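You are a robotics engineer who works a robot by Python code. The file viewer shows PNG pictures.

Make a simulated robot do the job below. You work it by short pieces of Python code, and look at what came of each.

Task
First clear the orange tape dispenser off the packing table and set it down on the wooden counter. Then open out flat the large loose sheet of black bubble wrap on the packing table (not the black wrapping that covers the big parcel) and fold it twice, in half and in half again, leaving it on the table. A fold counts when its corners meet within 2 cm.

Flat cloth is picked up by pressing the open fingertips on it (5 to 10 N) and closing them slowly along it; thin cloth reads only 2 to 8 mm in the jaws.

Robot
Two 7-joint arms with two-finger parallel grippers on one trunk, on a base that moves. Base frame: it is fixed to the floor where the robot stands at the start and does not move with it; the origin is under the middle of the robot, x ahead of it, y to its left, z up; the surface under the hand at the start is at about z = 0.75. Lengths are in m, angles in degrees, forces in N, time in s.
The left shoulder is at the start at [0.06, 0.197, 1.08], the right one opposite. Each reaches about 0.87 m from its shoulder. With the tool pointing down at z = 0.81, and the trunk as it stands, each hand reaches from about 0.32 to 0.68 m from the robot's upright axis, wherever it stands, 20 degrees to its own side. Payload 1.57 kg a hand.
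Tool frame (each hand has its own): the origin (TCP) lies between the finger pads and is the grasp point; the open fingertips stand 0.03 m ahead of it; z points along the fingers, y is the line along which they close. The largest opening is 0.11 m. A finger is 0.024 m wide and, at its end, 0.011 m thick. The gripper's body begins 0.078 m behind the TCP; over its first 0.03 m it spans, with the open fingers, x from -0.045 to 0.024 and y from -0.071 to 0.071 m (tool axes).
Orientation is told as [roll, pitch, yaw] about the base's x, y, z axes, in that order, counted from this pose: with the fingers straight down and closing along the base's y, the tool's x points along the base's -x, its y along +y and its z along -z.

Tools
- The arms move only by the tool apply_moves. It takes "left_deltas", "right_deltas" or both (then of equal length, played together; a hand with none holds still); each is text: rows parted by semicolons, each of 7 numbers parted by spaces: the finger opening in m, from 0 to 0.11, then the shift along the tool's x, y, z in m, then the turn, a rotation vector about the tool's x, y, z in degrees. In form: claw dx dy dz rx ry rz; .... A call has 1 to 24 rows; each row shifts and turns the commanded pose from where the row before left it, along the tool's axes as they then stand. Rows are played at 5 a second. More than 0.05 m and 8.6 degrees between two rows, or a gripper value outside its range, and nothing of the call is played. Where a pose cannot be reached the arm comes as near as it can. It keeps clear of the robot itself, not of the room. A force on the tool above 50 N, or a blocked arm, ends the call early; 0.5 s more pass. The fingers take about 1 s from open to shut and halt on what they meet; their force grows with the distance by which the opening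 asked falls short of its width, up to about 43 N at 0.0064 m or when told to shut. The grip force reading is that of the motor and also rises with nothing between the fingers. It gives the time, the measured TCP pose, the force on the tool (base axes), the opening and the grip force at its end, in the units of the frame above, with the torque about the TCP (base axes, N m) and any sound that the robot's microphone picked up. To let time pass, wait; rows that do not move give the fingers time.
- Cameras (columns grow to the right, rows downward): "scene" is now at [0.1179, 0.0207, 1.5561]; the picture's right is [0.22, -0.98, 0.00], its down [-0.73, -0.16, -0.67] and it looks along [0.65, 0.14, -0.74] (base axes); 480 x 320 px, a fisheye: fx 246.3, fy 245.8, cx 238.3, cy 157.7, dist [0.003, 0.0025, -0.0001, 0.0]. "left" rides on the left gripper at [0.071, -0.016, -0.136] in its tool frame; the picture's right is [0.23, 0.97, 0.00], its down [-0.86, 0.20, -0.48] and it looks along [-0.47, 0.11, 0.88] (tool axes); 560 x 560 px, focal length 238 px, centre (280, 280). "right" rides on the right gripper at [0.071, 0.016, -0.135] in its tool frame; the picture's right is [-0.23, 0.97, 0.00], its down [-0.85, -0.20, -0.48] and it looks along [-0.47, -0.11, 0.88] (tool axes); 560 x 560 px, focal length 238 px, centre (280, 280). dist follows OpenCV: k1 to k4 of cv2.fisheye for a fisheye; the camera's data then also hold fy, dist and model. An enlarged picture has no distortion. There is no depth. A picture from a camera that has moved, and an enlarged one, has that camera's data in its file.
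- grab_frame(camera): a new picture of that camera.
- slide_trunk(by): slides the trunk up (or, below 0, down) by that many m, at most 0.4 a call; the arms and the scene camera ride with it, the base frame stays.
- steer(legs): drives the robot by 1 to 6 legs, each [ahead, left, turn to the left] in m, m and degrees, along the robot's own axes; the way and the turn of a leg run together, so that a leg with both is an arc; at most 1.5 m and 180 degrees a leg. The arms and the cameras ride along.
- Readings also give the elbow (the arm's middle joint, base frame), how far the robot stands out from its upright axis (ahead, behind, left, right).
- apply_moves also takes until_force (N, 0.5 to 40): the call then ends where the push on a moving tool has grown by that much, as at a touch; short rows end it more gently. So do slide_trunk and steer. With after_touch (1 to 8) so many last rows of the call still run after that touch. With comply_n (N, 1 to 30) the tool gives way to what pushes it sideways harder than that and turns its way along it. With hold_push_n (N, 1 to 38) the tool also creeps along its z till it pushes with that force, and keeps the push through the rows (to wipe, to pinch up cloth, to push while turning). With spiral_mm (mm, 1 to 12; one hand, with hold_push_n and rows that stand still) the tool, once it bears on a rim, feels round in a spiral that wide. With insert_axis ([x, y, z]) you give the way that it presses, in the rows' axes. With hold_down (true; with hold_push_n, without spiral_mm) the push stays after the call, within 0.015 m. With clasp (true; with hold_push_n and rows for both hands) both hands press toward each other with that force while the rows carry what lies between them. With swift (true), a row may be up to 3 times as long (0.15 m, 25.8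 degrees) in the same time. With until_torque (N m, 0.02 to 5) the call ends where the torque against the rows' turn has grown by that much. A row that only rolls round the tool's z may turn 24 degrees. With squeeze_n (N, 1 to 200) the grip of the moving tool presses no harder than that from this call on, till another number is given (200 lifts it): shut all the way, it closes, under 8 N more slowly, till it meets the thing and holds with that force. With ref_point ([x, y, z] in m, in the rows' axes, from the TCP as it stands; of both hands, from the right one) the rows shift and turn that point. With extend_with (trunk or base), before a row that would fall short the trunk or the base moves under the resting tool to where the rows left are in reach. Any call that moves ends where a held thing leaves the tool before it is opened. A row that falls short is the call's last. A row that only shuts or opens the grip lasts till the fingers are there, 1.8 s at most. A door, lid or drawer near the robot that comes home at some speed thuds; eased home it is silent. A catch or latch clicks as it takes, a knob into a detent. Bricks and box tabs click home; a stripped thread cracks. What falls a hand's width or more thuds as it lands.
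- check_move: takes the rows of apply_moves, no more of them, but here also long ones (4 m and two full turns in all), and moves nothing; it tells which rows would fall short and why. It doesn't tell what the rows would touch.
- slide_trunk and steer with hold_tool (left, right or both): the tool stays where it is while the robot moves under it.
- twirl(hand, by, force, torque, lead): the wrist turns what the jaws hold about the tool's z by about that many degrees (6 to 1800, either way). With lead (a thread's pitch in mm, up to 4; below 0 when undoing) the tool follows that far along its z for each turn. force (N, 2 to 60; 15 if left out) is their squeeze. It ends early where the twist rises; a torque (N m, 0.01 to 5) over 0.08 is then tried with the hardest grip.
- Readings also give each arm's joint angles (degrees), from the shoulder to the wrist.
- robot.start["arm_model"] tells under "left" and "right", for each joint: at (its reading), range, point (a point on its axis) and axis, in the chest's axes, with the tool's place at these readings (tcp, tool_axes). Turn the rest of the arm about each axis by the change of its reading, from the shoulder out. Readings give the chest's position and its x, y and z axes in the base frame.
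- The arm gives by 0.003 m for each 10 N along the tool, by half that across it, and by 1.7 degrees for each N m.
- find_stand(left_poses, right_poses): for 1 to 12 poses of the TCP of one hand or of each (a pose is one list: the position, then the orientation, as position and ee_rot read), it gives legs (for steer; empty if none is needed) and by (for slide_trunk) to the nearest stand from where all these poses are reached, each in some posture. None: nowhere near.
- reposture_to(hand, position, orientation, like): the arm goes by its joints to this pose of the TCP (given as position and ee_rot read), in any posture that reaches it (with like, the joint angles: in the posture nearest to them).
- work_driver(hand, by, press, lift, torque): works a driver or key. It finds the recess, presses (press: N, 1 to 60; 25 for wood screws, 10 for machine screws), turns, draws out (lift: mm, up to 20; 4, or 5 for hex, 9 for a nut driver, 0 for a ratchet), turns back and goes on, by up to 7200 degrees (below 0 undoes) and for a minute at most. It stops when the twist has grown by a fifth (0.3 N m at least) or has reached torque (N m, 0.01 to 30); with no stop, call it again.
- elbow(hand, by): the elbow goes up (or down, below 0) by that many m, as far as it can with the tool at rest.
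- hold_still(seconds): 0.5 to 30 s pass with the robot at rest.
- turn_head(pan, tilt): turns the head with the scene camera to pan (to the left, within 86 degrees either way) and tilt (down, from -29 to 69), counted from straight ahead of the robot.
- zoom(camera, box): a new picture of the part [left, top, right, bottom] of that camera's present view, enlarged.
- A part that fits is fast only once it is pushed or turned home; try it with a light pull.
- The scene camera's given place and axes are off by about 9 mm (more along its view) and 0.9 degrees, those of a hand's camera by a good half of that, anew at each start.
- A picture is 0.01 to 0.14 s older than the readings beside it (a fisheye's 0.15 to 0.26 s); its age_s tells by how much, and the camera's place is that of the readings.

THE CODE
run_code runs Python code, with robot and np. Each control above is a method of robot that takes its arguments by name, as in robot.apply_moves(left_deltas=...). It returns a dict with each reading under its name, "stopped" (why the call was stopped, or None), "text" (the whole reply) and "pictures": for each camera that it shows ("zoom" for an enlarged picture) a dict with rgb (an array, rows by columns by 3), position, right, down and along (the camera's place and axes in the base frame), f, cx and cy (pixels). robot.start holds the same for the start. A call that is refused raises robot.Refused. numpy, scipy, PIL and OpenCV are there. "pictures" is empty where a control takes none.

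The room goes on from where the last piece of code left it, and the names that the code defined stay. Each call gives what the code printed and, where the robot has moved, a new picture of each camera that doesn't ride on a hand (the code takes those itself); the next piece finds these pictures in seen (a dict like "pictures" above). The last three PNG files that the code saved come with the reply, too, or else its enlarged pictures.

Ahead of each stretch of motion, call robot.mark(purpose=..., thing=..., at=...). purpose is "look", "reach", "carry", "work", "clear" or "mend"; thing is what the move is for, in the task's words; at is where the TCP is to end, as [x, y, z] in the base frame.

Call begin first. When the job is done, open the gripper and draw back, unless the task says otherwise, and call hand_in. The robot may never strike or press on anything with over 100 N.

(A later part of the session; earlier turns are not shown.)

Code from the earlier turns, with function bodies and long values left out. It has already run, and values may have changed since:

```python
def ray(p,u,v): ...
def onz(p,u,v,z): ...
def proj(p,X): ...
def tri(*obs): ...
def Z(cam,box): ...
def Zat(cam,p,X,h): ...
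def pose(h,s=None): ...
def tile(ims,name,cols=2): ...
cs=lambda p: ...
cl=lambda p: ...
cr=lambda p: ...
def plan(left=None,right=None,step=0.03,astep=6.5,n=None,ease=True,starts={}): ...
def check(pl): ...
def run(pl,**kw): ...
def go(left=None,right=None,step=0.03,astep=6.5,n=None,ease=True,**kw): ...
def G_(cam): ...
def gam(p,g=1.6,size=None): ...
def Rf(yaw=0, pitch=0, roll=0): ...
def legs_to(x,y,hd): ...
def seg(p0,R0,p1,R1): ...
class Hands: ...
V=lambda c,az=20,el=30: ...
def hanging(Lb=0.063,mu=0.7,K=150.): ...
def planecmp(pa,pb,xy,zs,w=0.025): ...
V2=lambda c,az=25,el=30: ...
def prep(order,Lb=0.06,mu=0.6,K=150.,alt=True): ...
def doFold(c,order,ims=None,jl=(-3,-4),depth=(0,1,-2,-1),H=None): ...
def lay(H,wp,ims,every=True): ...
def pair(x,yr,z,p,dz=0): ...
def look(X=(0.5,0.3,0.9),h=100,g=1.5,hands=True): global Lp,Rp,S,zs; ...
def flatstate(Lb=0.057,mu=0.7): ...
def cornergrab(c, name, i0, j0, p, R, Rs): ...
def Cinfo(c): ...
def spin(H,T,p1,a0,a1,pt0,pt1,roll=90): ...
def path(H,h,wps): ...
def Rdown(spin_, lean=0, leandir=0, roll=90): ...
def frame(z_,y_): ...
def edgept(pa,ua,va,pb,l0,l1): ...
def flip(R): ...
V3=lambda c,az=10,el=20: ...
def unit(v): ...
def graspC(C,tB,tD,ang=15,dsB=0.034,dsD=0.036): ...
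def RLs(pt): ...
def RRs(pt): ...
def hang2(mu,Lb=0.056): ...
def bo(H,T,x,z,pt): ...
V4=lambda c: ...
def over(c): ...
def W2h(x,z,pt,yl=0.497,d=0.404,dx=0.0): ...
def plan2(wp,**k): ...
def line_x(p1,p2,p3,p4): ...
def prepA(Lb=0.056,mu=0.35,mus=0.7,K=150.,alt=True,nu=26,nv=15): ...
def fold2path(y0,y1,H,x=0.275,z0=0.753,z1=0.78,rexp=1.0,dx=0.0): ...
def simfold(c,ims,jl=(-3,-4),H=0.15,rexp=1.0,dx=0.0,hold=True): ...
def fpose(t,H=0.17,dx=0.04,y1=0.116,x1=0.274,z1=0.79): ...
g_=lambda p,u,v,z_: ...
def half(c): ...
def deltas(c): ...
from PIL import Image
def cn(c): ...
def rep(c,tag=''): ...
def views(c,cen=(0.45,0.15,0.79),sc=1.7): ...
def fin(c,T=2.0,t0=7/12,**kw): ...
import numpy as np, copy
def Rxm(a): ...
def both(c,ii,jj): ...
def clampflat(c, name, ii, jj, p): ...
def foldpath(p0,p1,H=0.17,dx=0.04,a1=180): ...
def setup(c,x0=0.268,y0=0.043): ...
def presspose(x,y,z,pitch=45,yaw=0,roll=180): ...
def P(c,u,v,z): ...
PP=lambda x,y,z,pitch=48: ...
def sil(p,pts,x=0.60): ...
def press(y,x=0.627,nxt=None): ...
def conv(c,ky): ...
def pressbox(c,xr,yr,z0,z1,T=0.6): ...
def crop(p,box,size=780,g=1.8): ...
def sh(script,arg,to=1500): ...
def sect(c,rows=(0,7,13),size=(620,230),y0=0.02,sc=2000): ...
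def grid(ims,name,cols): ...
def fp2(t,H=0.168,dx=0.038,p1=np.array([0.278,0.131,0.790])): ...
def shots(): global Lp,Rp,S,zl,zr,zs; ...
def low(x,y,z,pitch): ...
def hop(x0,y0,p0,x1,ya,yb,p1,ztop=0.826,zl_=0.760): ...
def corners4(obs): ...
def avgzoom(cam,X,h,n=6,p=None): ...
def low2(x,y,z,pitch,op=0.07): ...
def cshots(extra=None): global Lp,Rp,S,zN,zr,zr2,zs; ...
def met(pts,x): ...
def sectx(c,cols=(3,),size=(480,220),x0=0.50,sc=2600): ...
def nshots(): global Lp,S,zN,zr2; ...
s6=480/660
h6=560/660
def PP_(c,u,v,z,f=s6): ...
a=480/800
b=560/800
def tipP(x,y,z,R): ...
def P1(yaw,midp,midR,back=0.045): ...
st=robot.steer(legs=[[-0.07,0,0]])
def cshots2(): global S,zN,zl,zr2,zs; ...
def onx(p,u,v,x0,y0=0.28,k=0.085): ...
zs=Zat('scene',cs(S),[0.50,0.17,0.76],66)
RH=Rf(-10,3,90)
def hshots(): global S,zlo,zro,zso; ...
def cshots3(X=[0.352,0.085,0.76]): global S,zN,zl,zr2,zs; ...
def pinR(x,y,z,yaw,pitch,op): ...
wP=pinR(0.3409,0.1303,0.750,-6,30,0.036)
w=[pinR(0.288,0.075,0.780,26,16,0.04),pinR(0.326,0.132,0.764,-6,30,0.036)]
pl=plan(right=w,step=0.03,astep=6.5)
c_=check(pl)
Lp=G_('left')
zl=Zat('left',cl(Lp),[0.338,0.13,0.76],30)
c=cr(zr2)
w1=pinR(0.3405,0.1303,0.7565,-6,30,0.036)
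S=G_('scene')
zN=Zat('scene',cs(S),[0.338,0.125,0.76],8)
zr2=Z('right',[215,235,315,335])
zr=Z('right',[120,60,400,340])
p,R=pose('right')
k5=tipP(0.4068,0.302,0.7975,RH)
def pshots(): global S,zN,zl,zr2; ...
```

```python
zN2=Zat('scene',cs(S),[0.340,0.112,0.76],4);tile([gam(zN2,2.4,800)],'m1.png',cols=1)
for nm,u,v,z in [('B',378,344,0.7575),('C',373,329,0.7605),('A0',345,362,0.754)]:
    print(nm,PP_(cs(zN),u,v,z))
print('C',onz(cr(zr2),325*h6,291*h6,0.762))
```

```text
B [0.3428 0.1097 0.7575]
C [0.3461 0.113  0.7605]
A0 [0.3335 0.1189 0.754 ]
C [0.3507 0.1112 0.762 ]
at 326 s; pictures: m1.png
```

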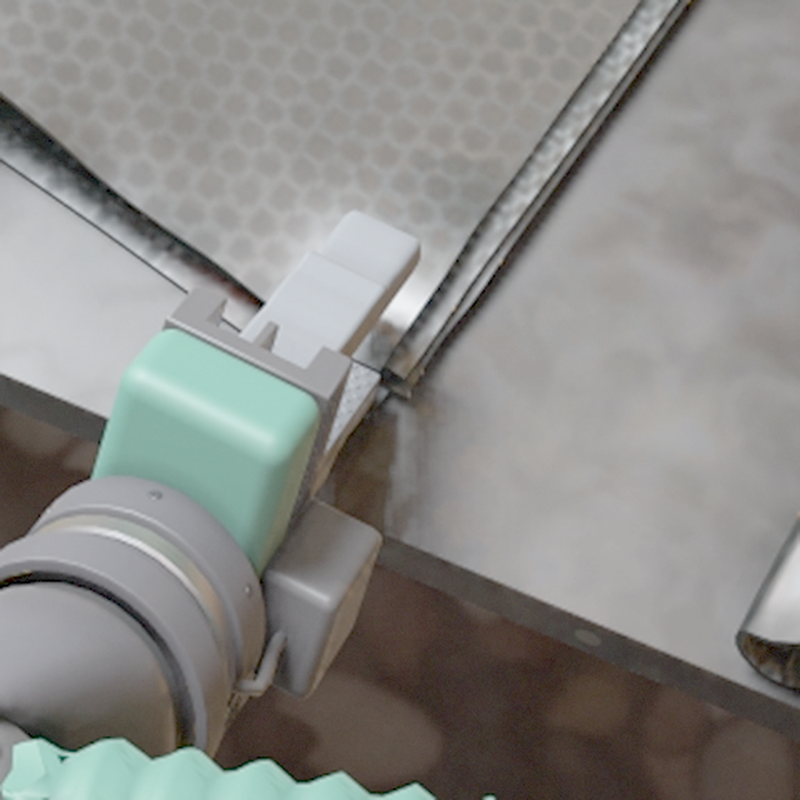

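```python
k6=tipP(0.403,0.292,0.7960,RH);k7=tipP(0.366,0.299,0.7965,RH)
robot.mark(purpose='clear',thing='black bubble wrap sheet',at=[float(v) for v in k7])
go(left=[(k6,RH,0.04),(k7,RH,0.04)],step=0.007)
pshots()
```

```text
t 328.1 stopped None
left [0.3364, 0.3039, 0.7972] [87.2, 0.0, -100.0] F [-0.4, -0.4, 0.1] open 0.0401 grip 0.0 J [91.0, 106.9, 42.9, 110.5, 98.7, 41.0, 52.2]
left joints allow a turn about the tool's z of: [280.0, -120.0] | robot x, y, heading: [-0.1903, -0.0118, 0.3]
at 328 s; pictures: scene, m1.png
```

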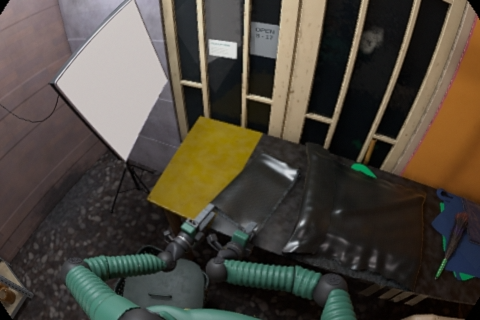

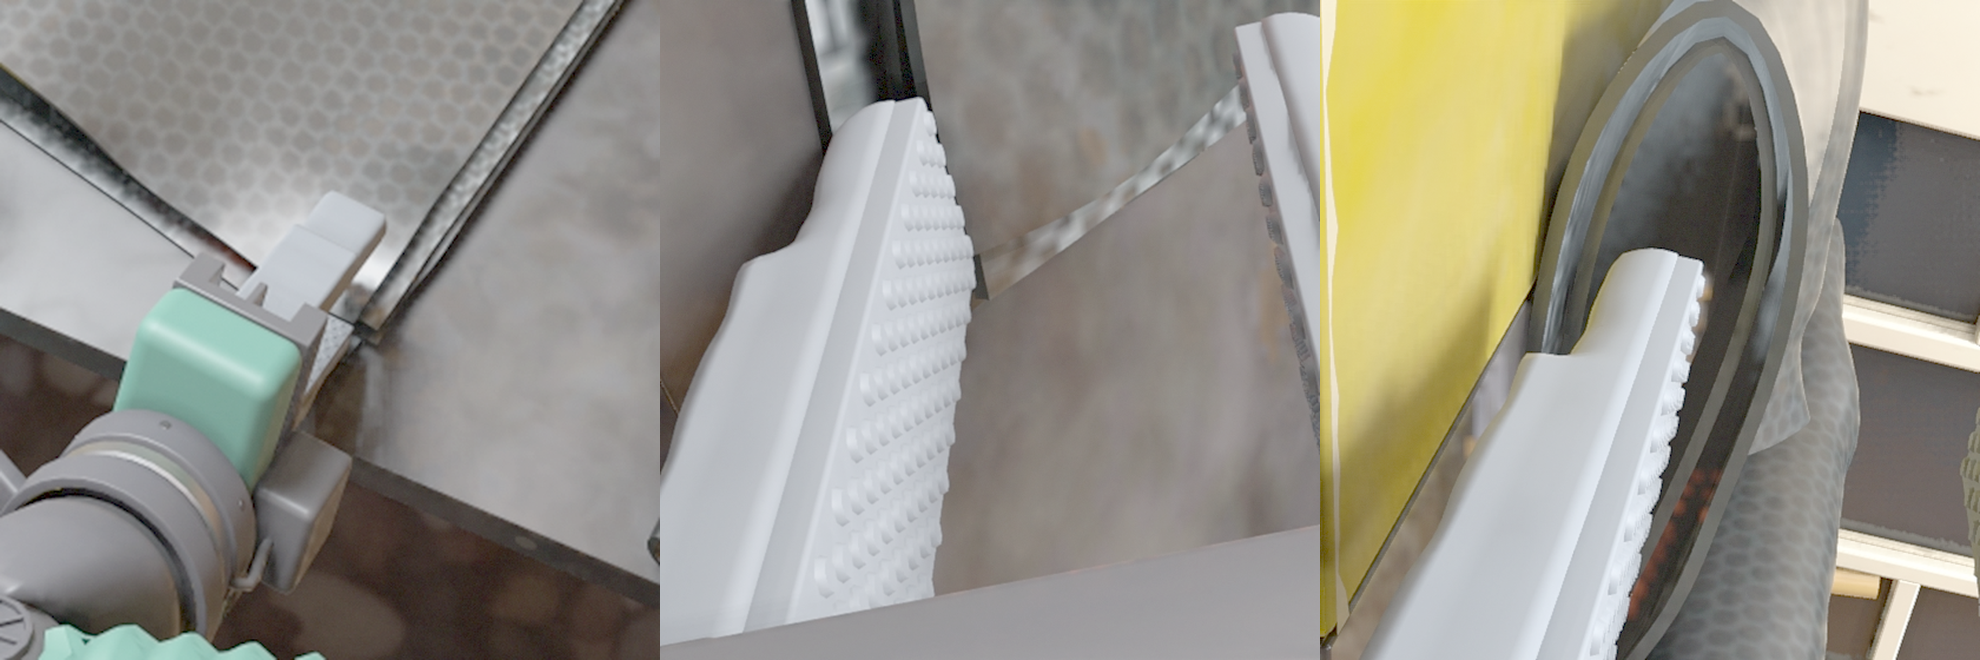

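```python
w=[pinR(0.3395,0.1315,0.760,-6,30,0.036),pinR(0.322,0.128,0.772,-2,28,0.038),pinR(0.288,0.088,0.772,32,12,0.045)]
pl=plan(right=w,step=0.015,astep=6.0);c_=check(pl)
robot.mark(purpose='clear',thing='black bubble wrap sheet',at=[float(v) for v in w[-1][0]])
if 'every row is in reach' in c_['text']: run(pl)
def fshots(X=[0.341,0.113,0.76]):
    global S,zN,zr2,zs,zl,zr
    S=G_('scene');zN=Zat('scene',cs(S),X,6);zs=Zat('scene',cs(S),[0.54,0.16,0.76],62)
    Rp=G_('right');zr2=Zat('right',cr(Rp),X,26)
    zl=Z('left',[170,170,370,370])
    tile([gam(zN,2.4,800),gam(zr2,2.3,800),gam(zs,1.8,800),gam(zl,2.2,800)],'m1.png',cols=2)
fshots()
```

```text
10 rows: every row is in reach
t 330.7 stopped None
right [0.2704, 0.0754, 0.8101] [77.7, 0.3, -57.8] F [-0.2, 0.2, -0.9] open 0.0444 grip 0.1 J [23.6, 102.7, 44.6, 123.0, -31.8, -78.0, 26.3]
right joints allow a turn about the tool's z of: [70.0, -160.0] | robot x, y, heading: [-0.1904, -0.0118, 0.3]
at 331 s; pictures: scene, m1.png
```

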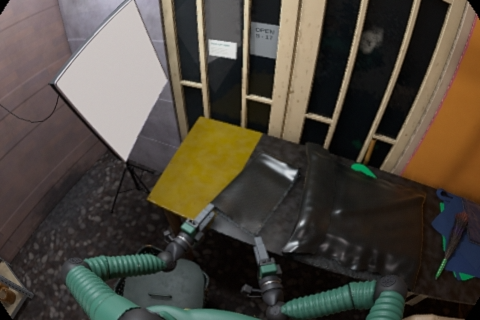

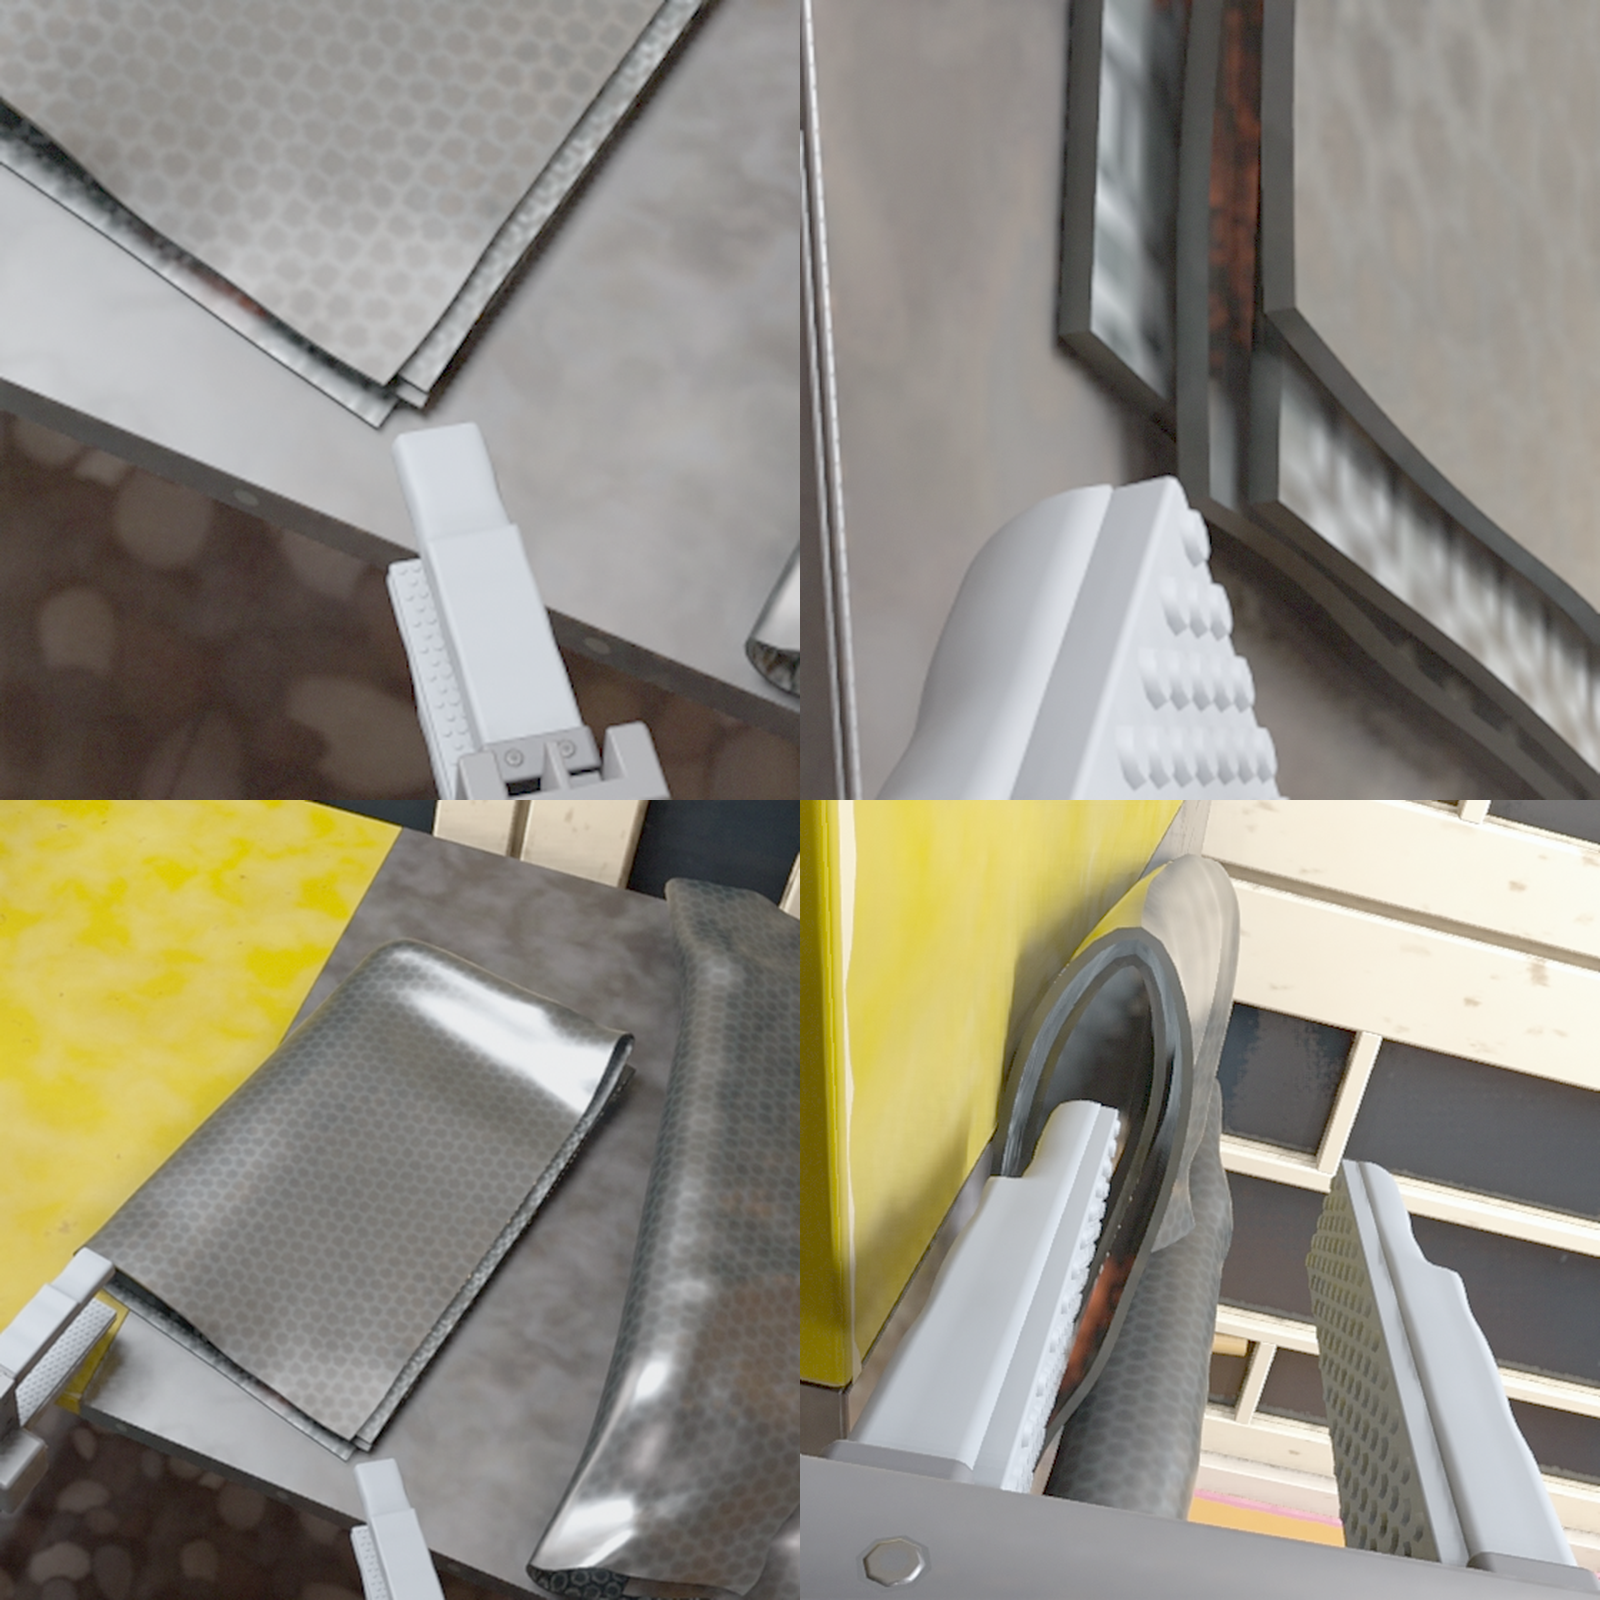

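```python
C4=corners4([(cs(zN),{'A':(379,428),'B':(421,408),'C':(424,393),'D':(385,386)},a),(cr(zr2),{'A':(276,333),'B':(395,503),'C':(465,502),'D':(481,310)},b)])
zr_old=zr2;zN_old=zN
st=robot.hold_still(seconds=4)
fshots()
tile([gam(zN_old,2.4,800),gam(zr_old,2.3,800),gam(zN,2.4,800),gam(zr2,2.3,800)],'m1.png',cols=2)
```

```text
A [0.3328 0.1182 0.755 ] [0.0005, 0.0005]
B [0.3418 0.1079 0.7585] [0.0008, 0.0008]
C [0.3448 0.108  0.7623] [0.001, 0.001]
D [0.3404 0.1195 0.7665] [0.0006, 0.0006]
AB [  9.  -10.3   3.5] plan 13.7  3D 14.1
AC [ 12.  -10.2   7.3] plan 15.7  3D 17.4
AD [ 7.6  1.3 11.5] plan 7.7  3D 13.8
BC [3.  0.1 3.8] plan 3.0  3D 4.8
BD [-1.4 11.6  8. ] plan 11.7  3D 14.2
CD [-4.4 11.5  4.2] plan 12.3  3D 13.0
at 335 s; pictures: scene, m1.png
```

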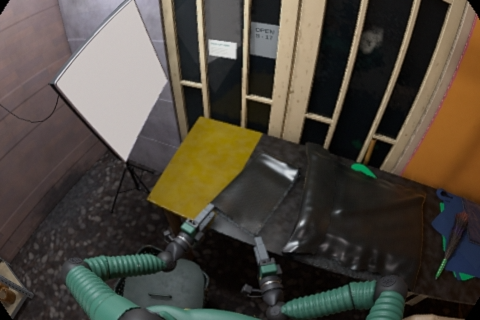

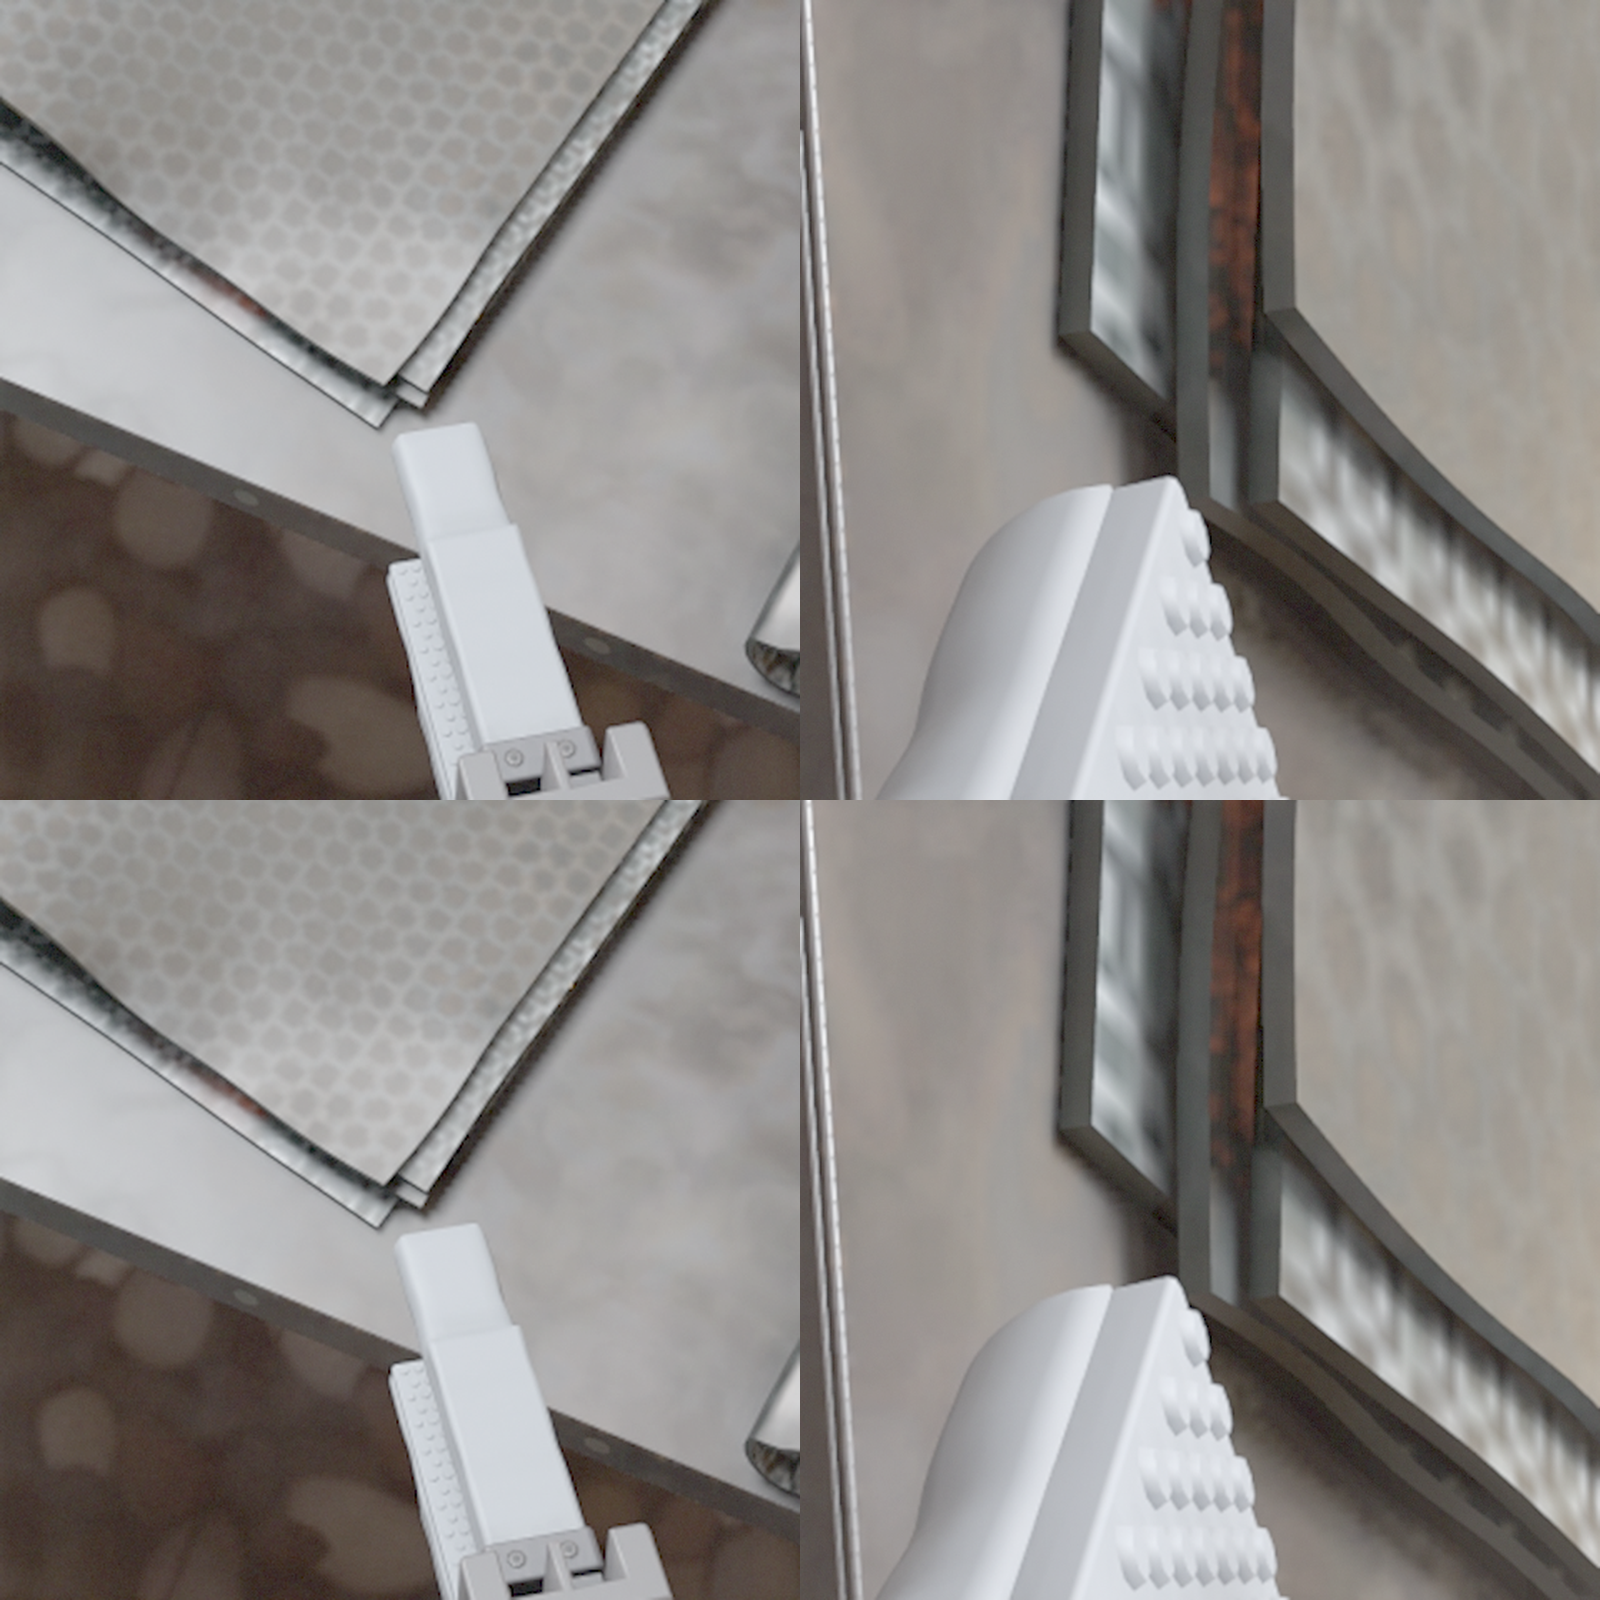

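```python
S=G_('scene');zF=Zat('scene',cs(S),[0.715,0.01,0.77],9)
Rp=G_('right');print(proj(cr(Rp),[0.715,0.01,0.77]))
Lp=G_('left');print(proj(cl(Lp),[0.715,0.01,0.77]))
zlF=Zat('left',cl(Lp),[0.715,0.01,0.77],24)
zrF=Zat('right',cr(Rp),[0.715,0.01,0.77],24)
tile([gam(zF,2.2,660),gam(zlF,2.2,660),gam(zrF,2.2,660)],'m1.png',cols=3)
```

```text
[320.543  310.0089]
[255.6103 277.9358]
at 335 s; pictures: m1.png
```

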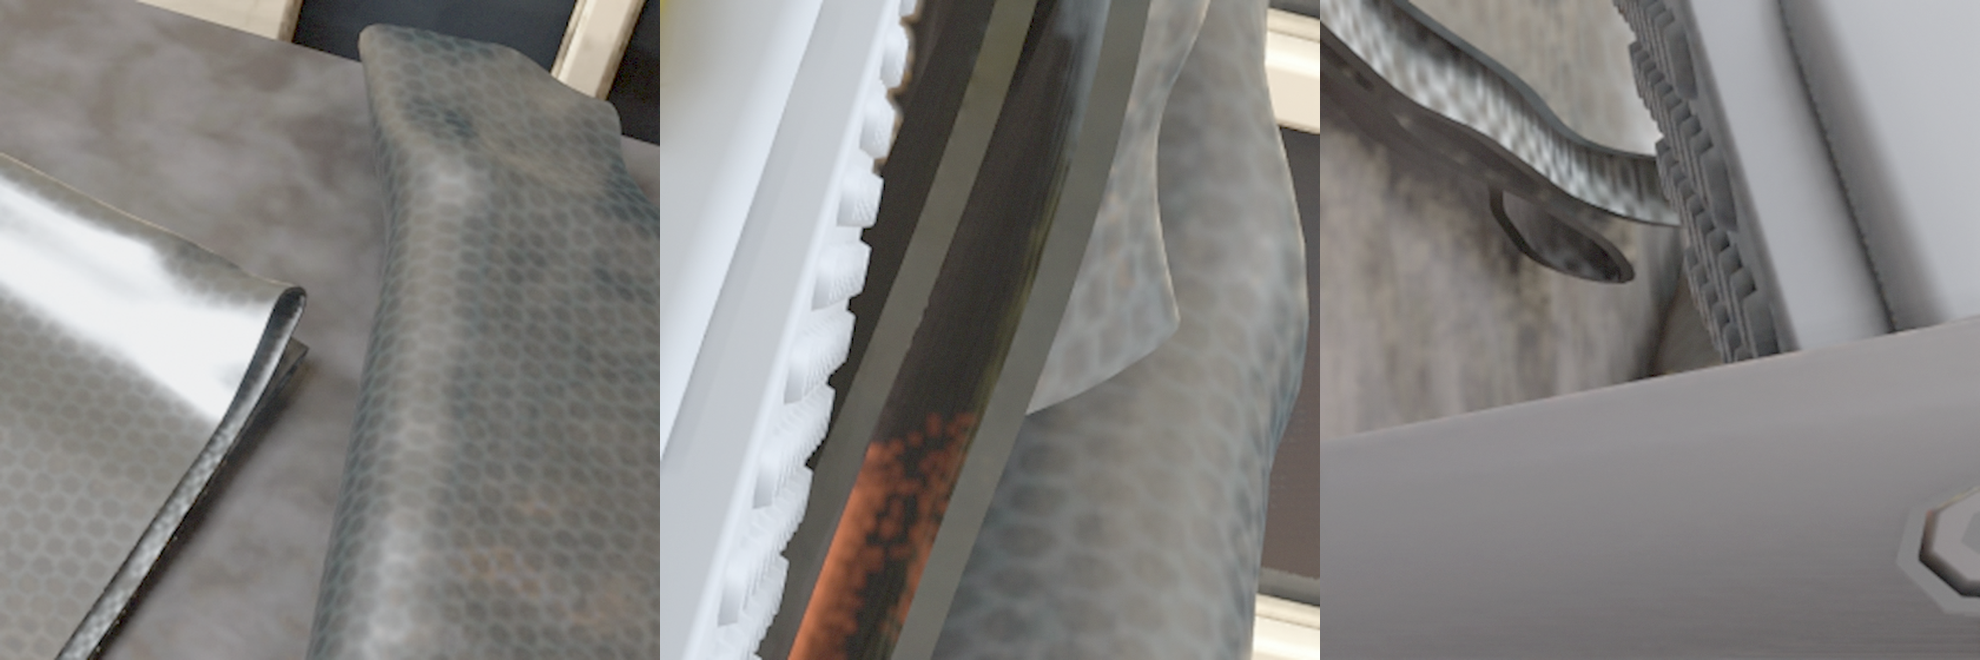

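```python
U=tri((cs(zF),300*s6,291*s6),(cl(zlF),517*h6,322*h6));Lw=tri((cs(zF),306*s6,348*s6),(cr(zrF),310*h6,272*h6))
print(U,Lw,(U[0]-Lw[0])*1e3)
print('lower loop', tri((cs(zF),300*s6,372*s6),(cr(zrF),215*h6,255*h6)))
for u,v in [(495,170),(498,80),(520,10)]:
    o,d=ray(cl(zlF),u*h6,v*h6)
    for x in (0.72,0.74): print((u,v),np.round(o+d*(x-o[0])/d[0],4))
```

```text
(array([0.7042, 0.0304, 0.8011]), [0.002, 0.002]) (array([0.7014, 0.0207, 0.768 ]), [0.0012, 0.0012]) [ 2.8  9.7 33.1]
lower loop (array([0.7023, 0.0224, 0.7509]), [0.0035, 0.0035])
(495, 170) [0.72   0.054  0.7919]
(495, 170) [0.74   0.0402 0.7919]
(498, 80) [0.72   0.0736 0.7887]
(498, 80) [0.74   0.0605 0.7887]
(520, 10) [0.72   0.0892 0.7898]
(520, 10) [0.74   0.0768 0.7898]
at 335 s; pictures: none, as the robot has not moved
```

```python
pl_,Rl=pose('left');pr,Rr=pose('right')
L1=(pl_+np.array([-0.035,0.008,0.018]),Rf(-14,5,90),0.045);L2=(np.array([0.245,0.345,0.89]),Rf(-28,12,90),0.08)
R1=(pr+np.array([-0.015,-0.02,0.02]),Rf(35,12,90),0.05);R2=(np.array([0.205,-0.02,0.90]),Rf(42,14,90),0.08)
pl=plan(left=[L1,L2],right=[R1,R2],step=0.025);c_=check(pl)
robot.mark(purpose='clear',thing='black bubble wrap sheet',at=[float(v) for v in L2[0]])
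if 'every row is in reach' in c_['text']: run(pl)
S=G_('scene');zN=Zat('scene',cs(S),[0.341,0.113,0.76],6);zs=Zat('scene',cs(S),[0.54,0.12,0.76],80)
Rp=G_('right');zr2=Zat('right',cr(Rp),[0.341,0.113,0.76],20)
tile([gam(zN,2.4,660),gam(zr2,2.3,660),gam(zs,1.7,660)],'m1.png',cols=3)
```

```text
8 rows: right hand would fall short: row 7, 8 (row 7: joint 4 at its end (1 is at the shoulder); short by 0.014 m and 1.0 degrees; the last pose is in reach with the trunk moved by 0.05 m; with extend_with the robot looks for a place from which the rows are in reach)
at 335 s; pictures: scene, m1.png
```

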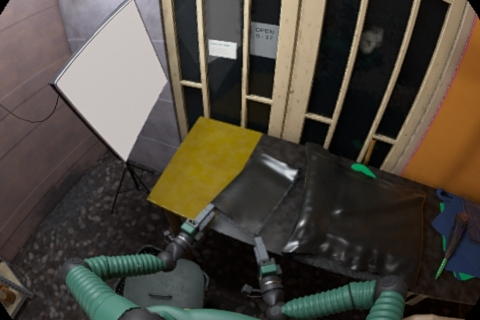

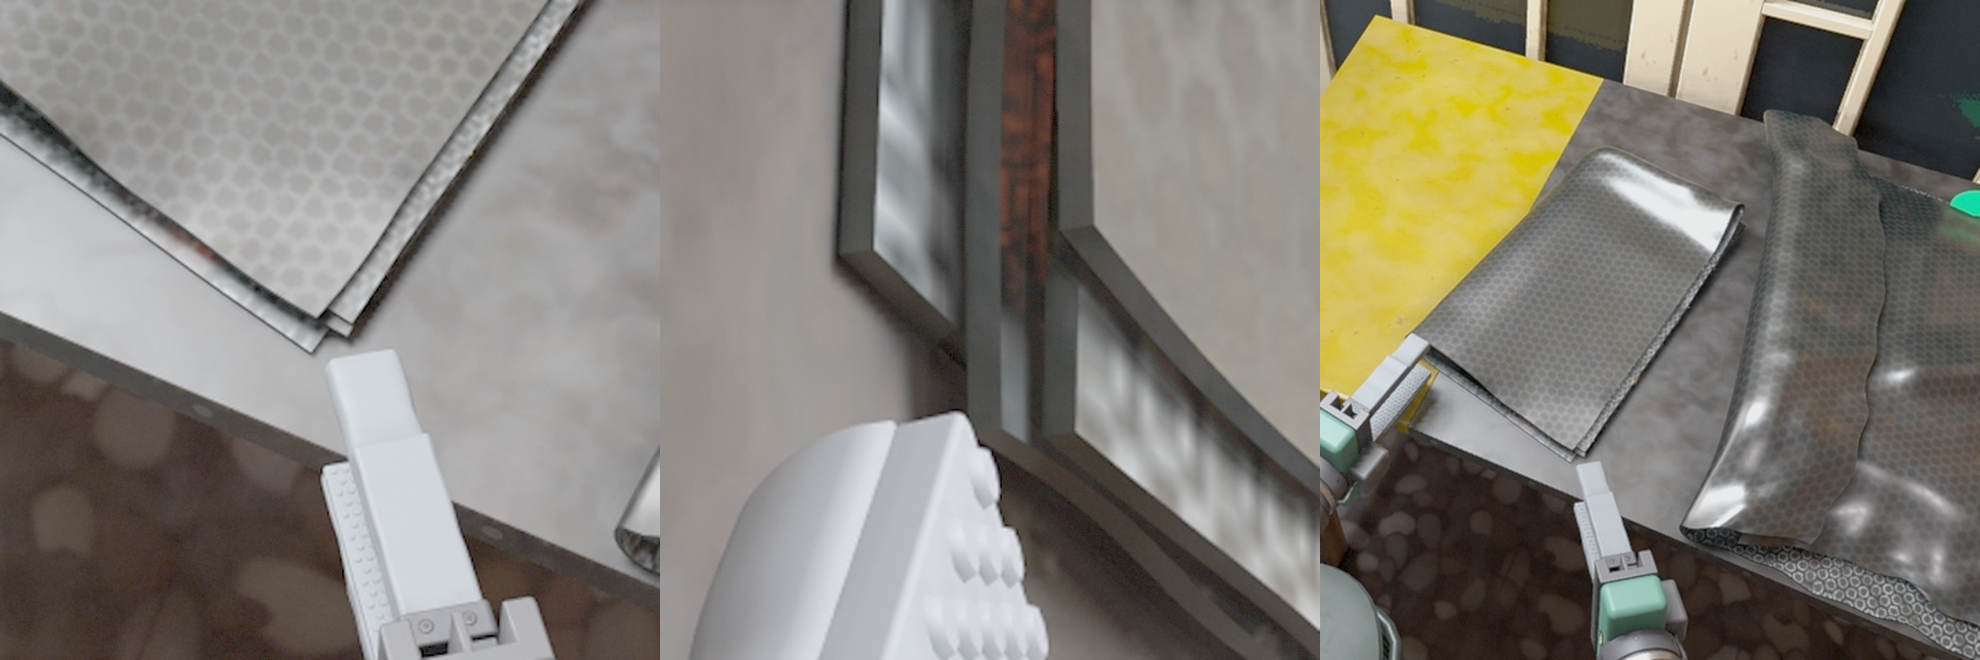

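```python
R1=(pr+np.array([-0.015,-0.02,0.015]),Rf(38,12,90),0.05);R2=(np.array([0.215,-0.02,0.865]),Rf(56,12,90),0.08)
pl=plan(left=[L1,L2],right=[R1,R2],step=0.025);c_=check(pl)
robot.mark(purpose='clear',thing='black bubble wrap sheet',at=[float(v) for v in L2[0]])
if 'every row is in reach' in c_['text']: run(pl)
S=G_('scene');zN=Zat('scene',cs(S),[0.341,0.113,0.76],6);zs=Zat('scene',cs(S),[0.54,0.12,0.76],80)
Rp=G_('right');zr2=Zat('right',cr(Rp),[0.341,0.113,0.76],20)
tile([gam(zN,2.4,660),gam(zr2,2.3,660),gam(zs,1.7,660)],'m1.png',cols=3)
```

```text
7 rows: every row is in reach
t 336.6 stopped None
left [0.2445, 0.3433, 0.8915] [78.0, 0.2, -117.9] F [0.0, -0.1, -0.4] open 0.0803 grip 0.2 J [95.7, 69.5, 37.1, 122.8, 71.1, 43.0, 94.5]
right [0.2134, -0.0198, 0.8649] [77.9, -0.3, -34.5] F [0.2, -1.2, 1.3] open 0.0803 grip 0.0 J [44.7, 77.1, 31.0, 138.3, -65.7, -54.3, 48.8]
left joints allow a turn about the tool's z of: [360.0, -80.0] | right joints allow a turn about the tool's z of: [290.0, -260.0] | robot x, y, heading: [-0.1904, -0.0118, 0.3]
at 337 s; pictures: scene, m1.png
```

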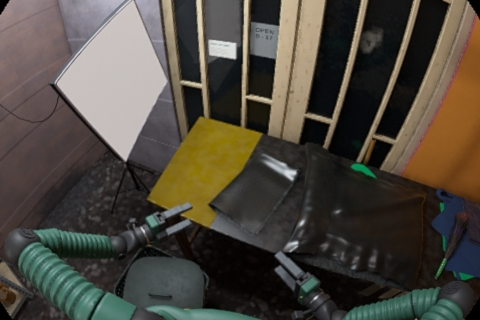

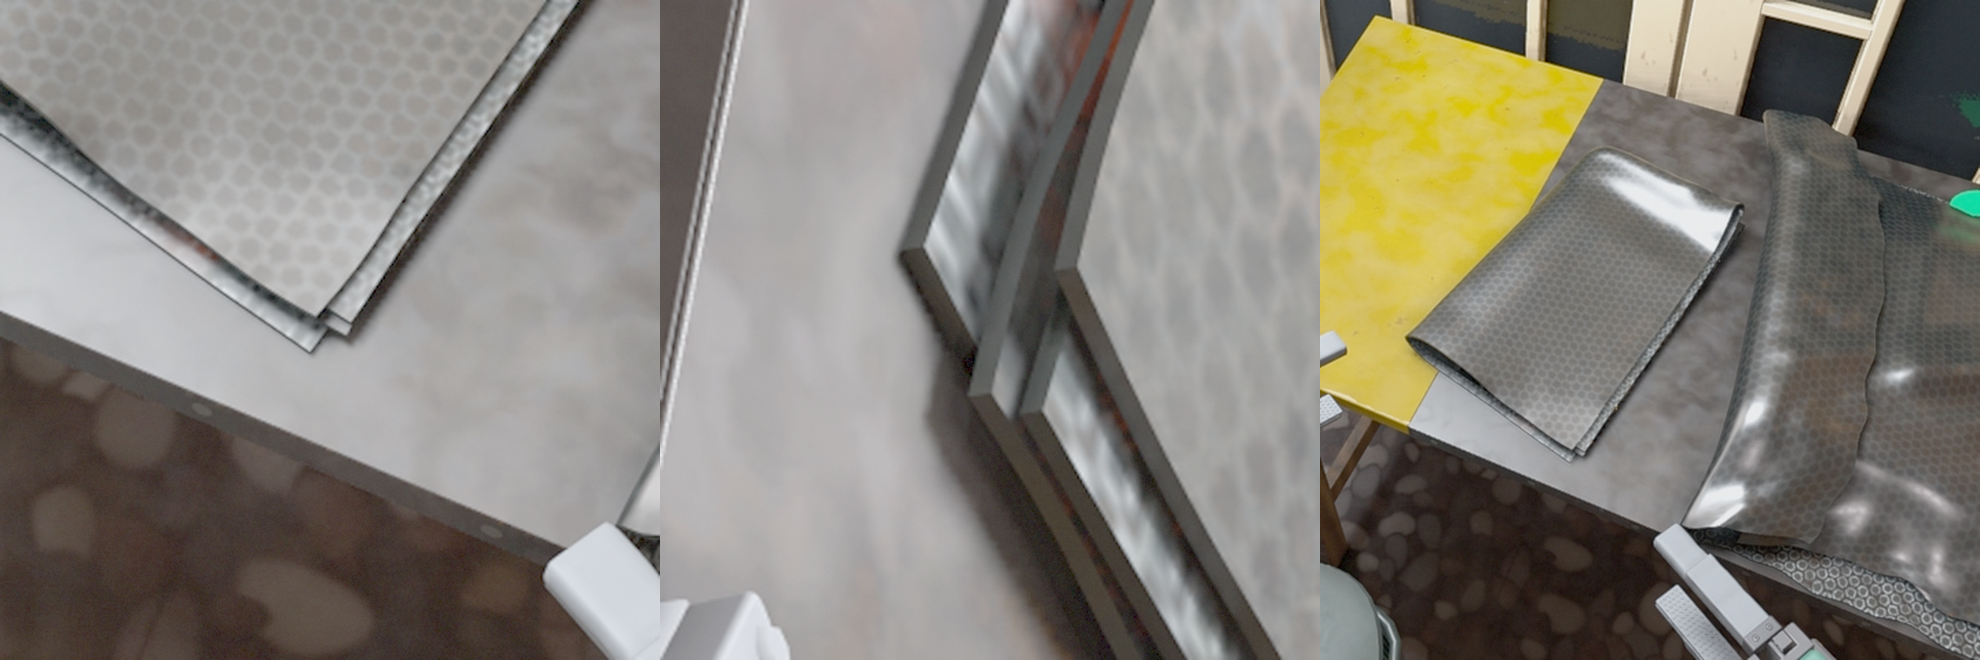

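```python
f1=480/660;f2=560/660
C4=corners4([(cs(zN),{'A':(311,352),'B':(348,337),'C':(350,324),'D':(318,318)},f1),(cr(zr2),{'A':(252,249),'B':(321,394),'C':(372,412),'D':(408,268)},f2)])
s0=robot.start['pictures']['scene'];S=G_('scene')
tile([Image.fromarray(s0['rgb']).resize((960,640),Image.LANCZOS),Image.fromarray(S['rgb']).resize((960,640),Image.LANCZOS)],'m1.png',cols=2)
```

```text
A [0.3328 0.1189 0.7548] [0.0003, 0.0003]
B [0.3412 0.1079 0.759 ] [0.0002, 0.0002]
C [0.345  0.1083 0.7621] [0.0006, 0.0006]
D [0.34   0.1195 0.767 ] [0.0002, 0.0002]
AB [  8.4 -11.    4.2] plan 13.8  3D 14.5
AC [ 12.2 -10.6   7.3] plan 16.2  3D 17.7
AD [ 7.2  0.6 12.2] plan 7.2  3D 14.2
BC [3.8 0.4 3.1] plan 3.8  3D 4.9
BD [-1.2 11.6  8. ] plan 11.7  3D 14.1
CD [-5.  11.2  4.9] plan 12.3  3D 13.2
at 337 s; pictures: m1.png
```

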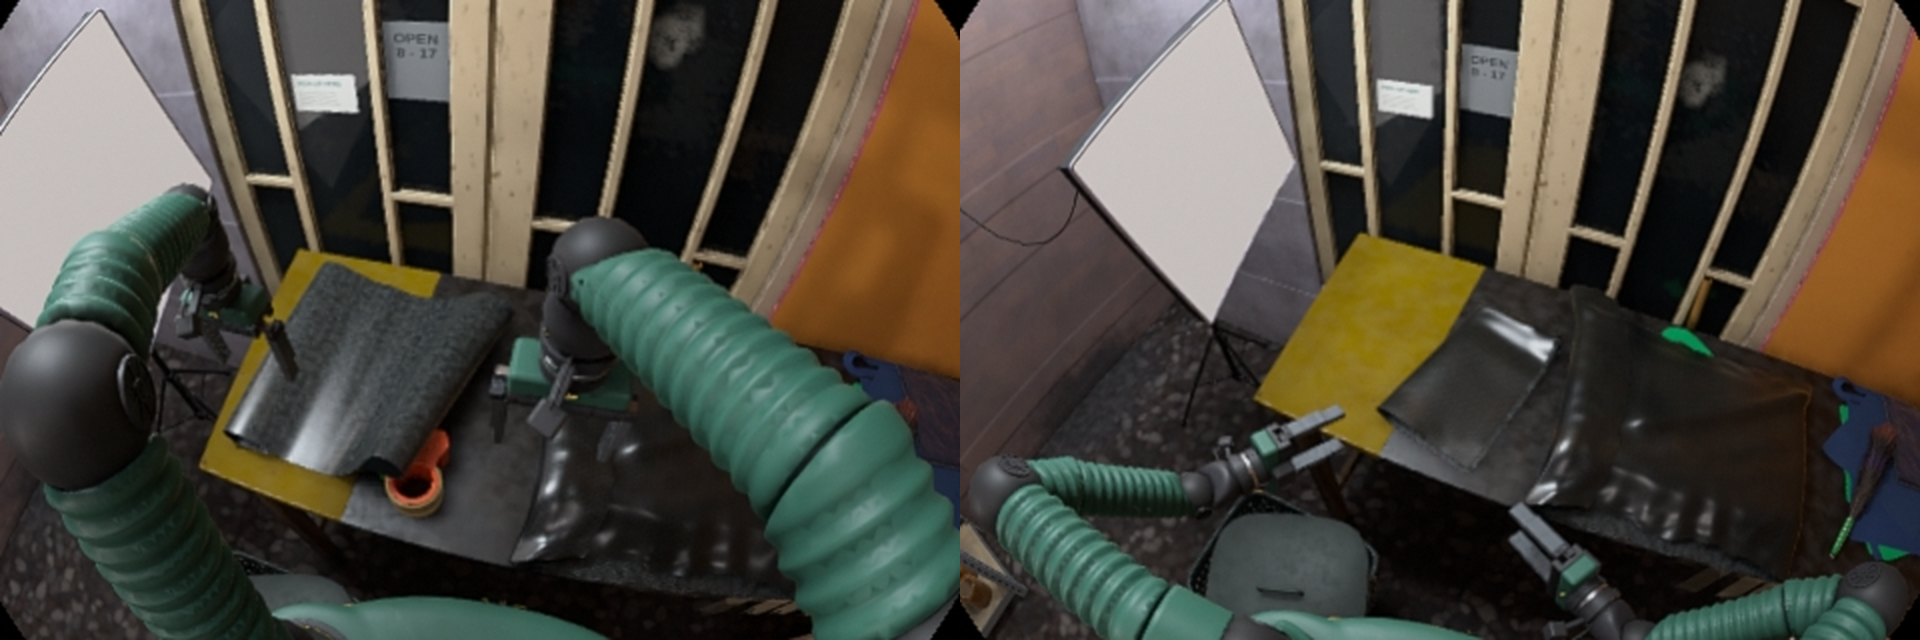

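Request:
hand_in()

```text
Handed in.
```

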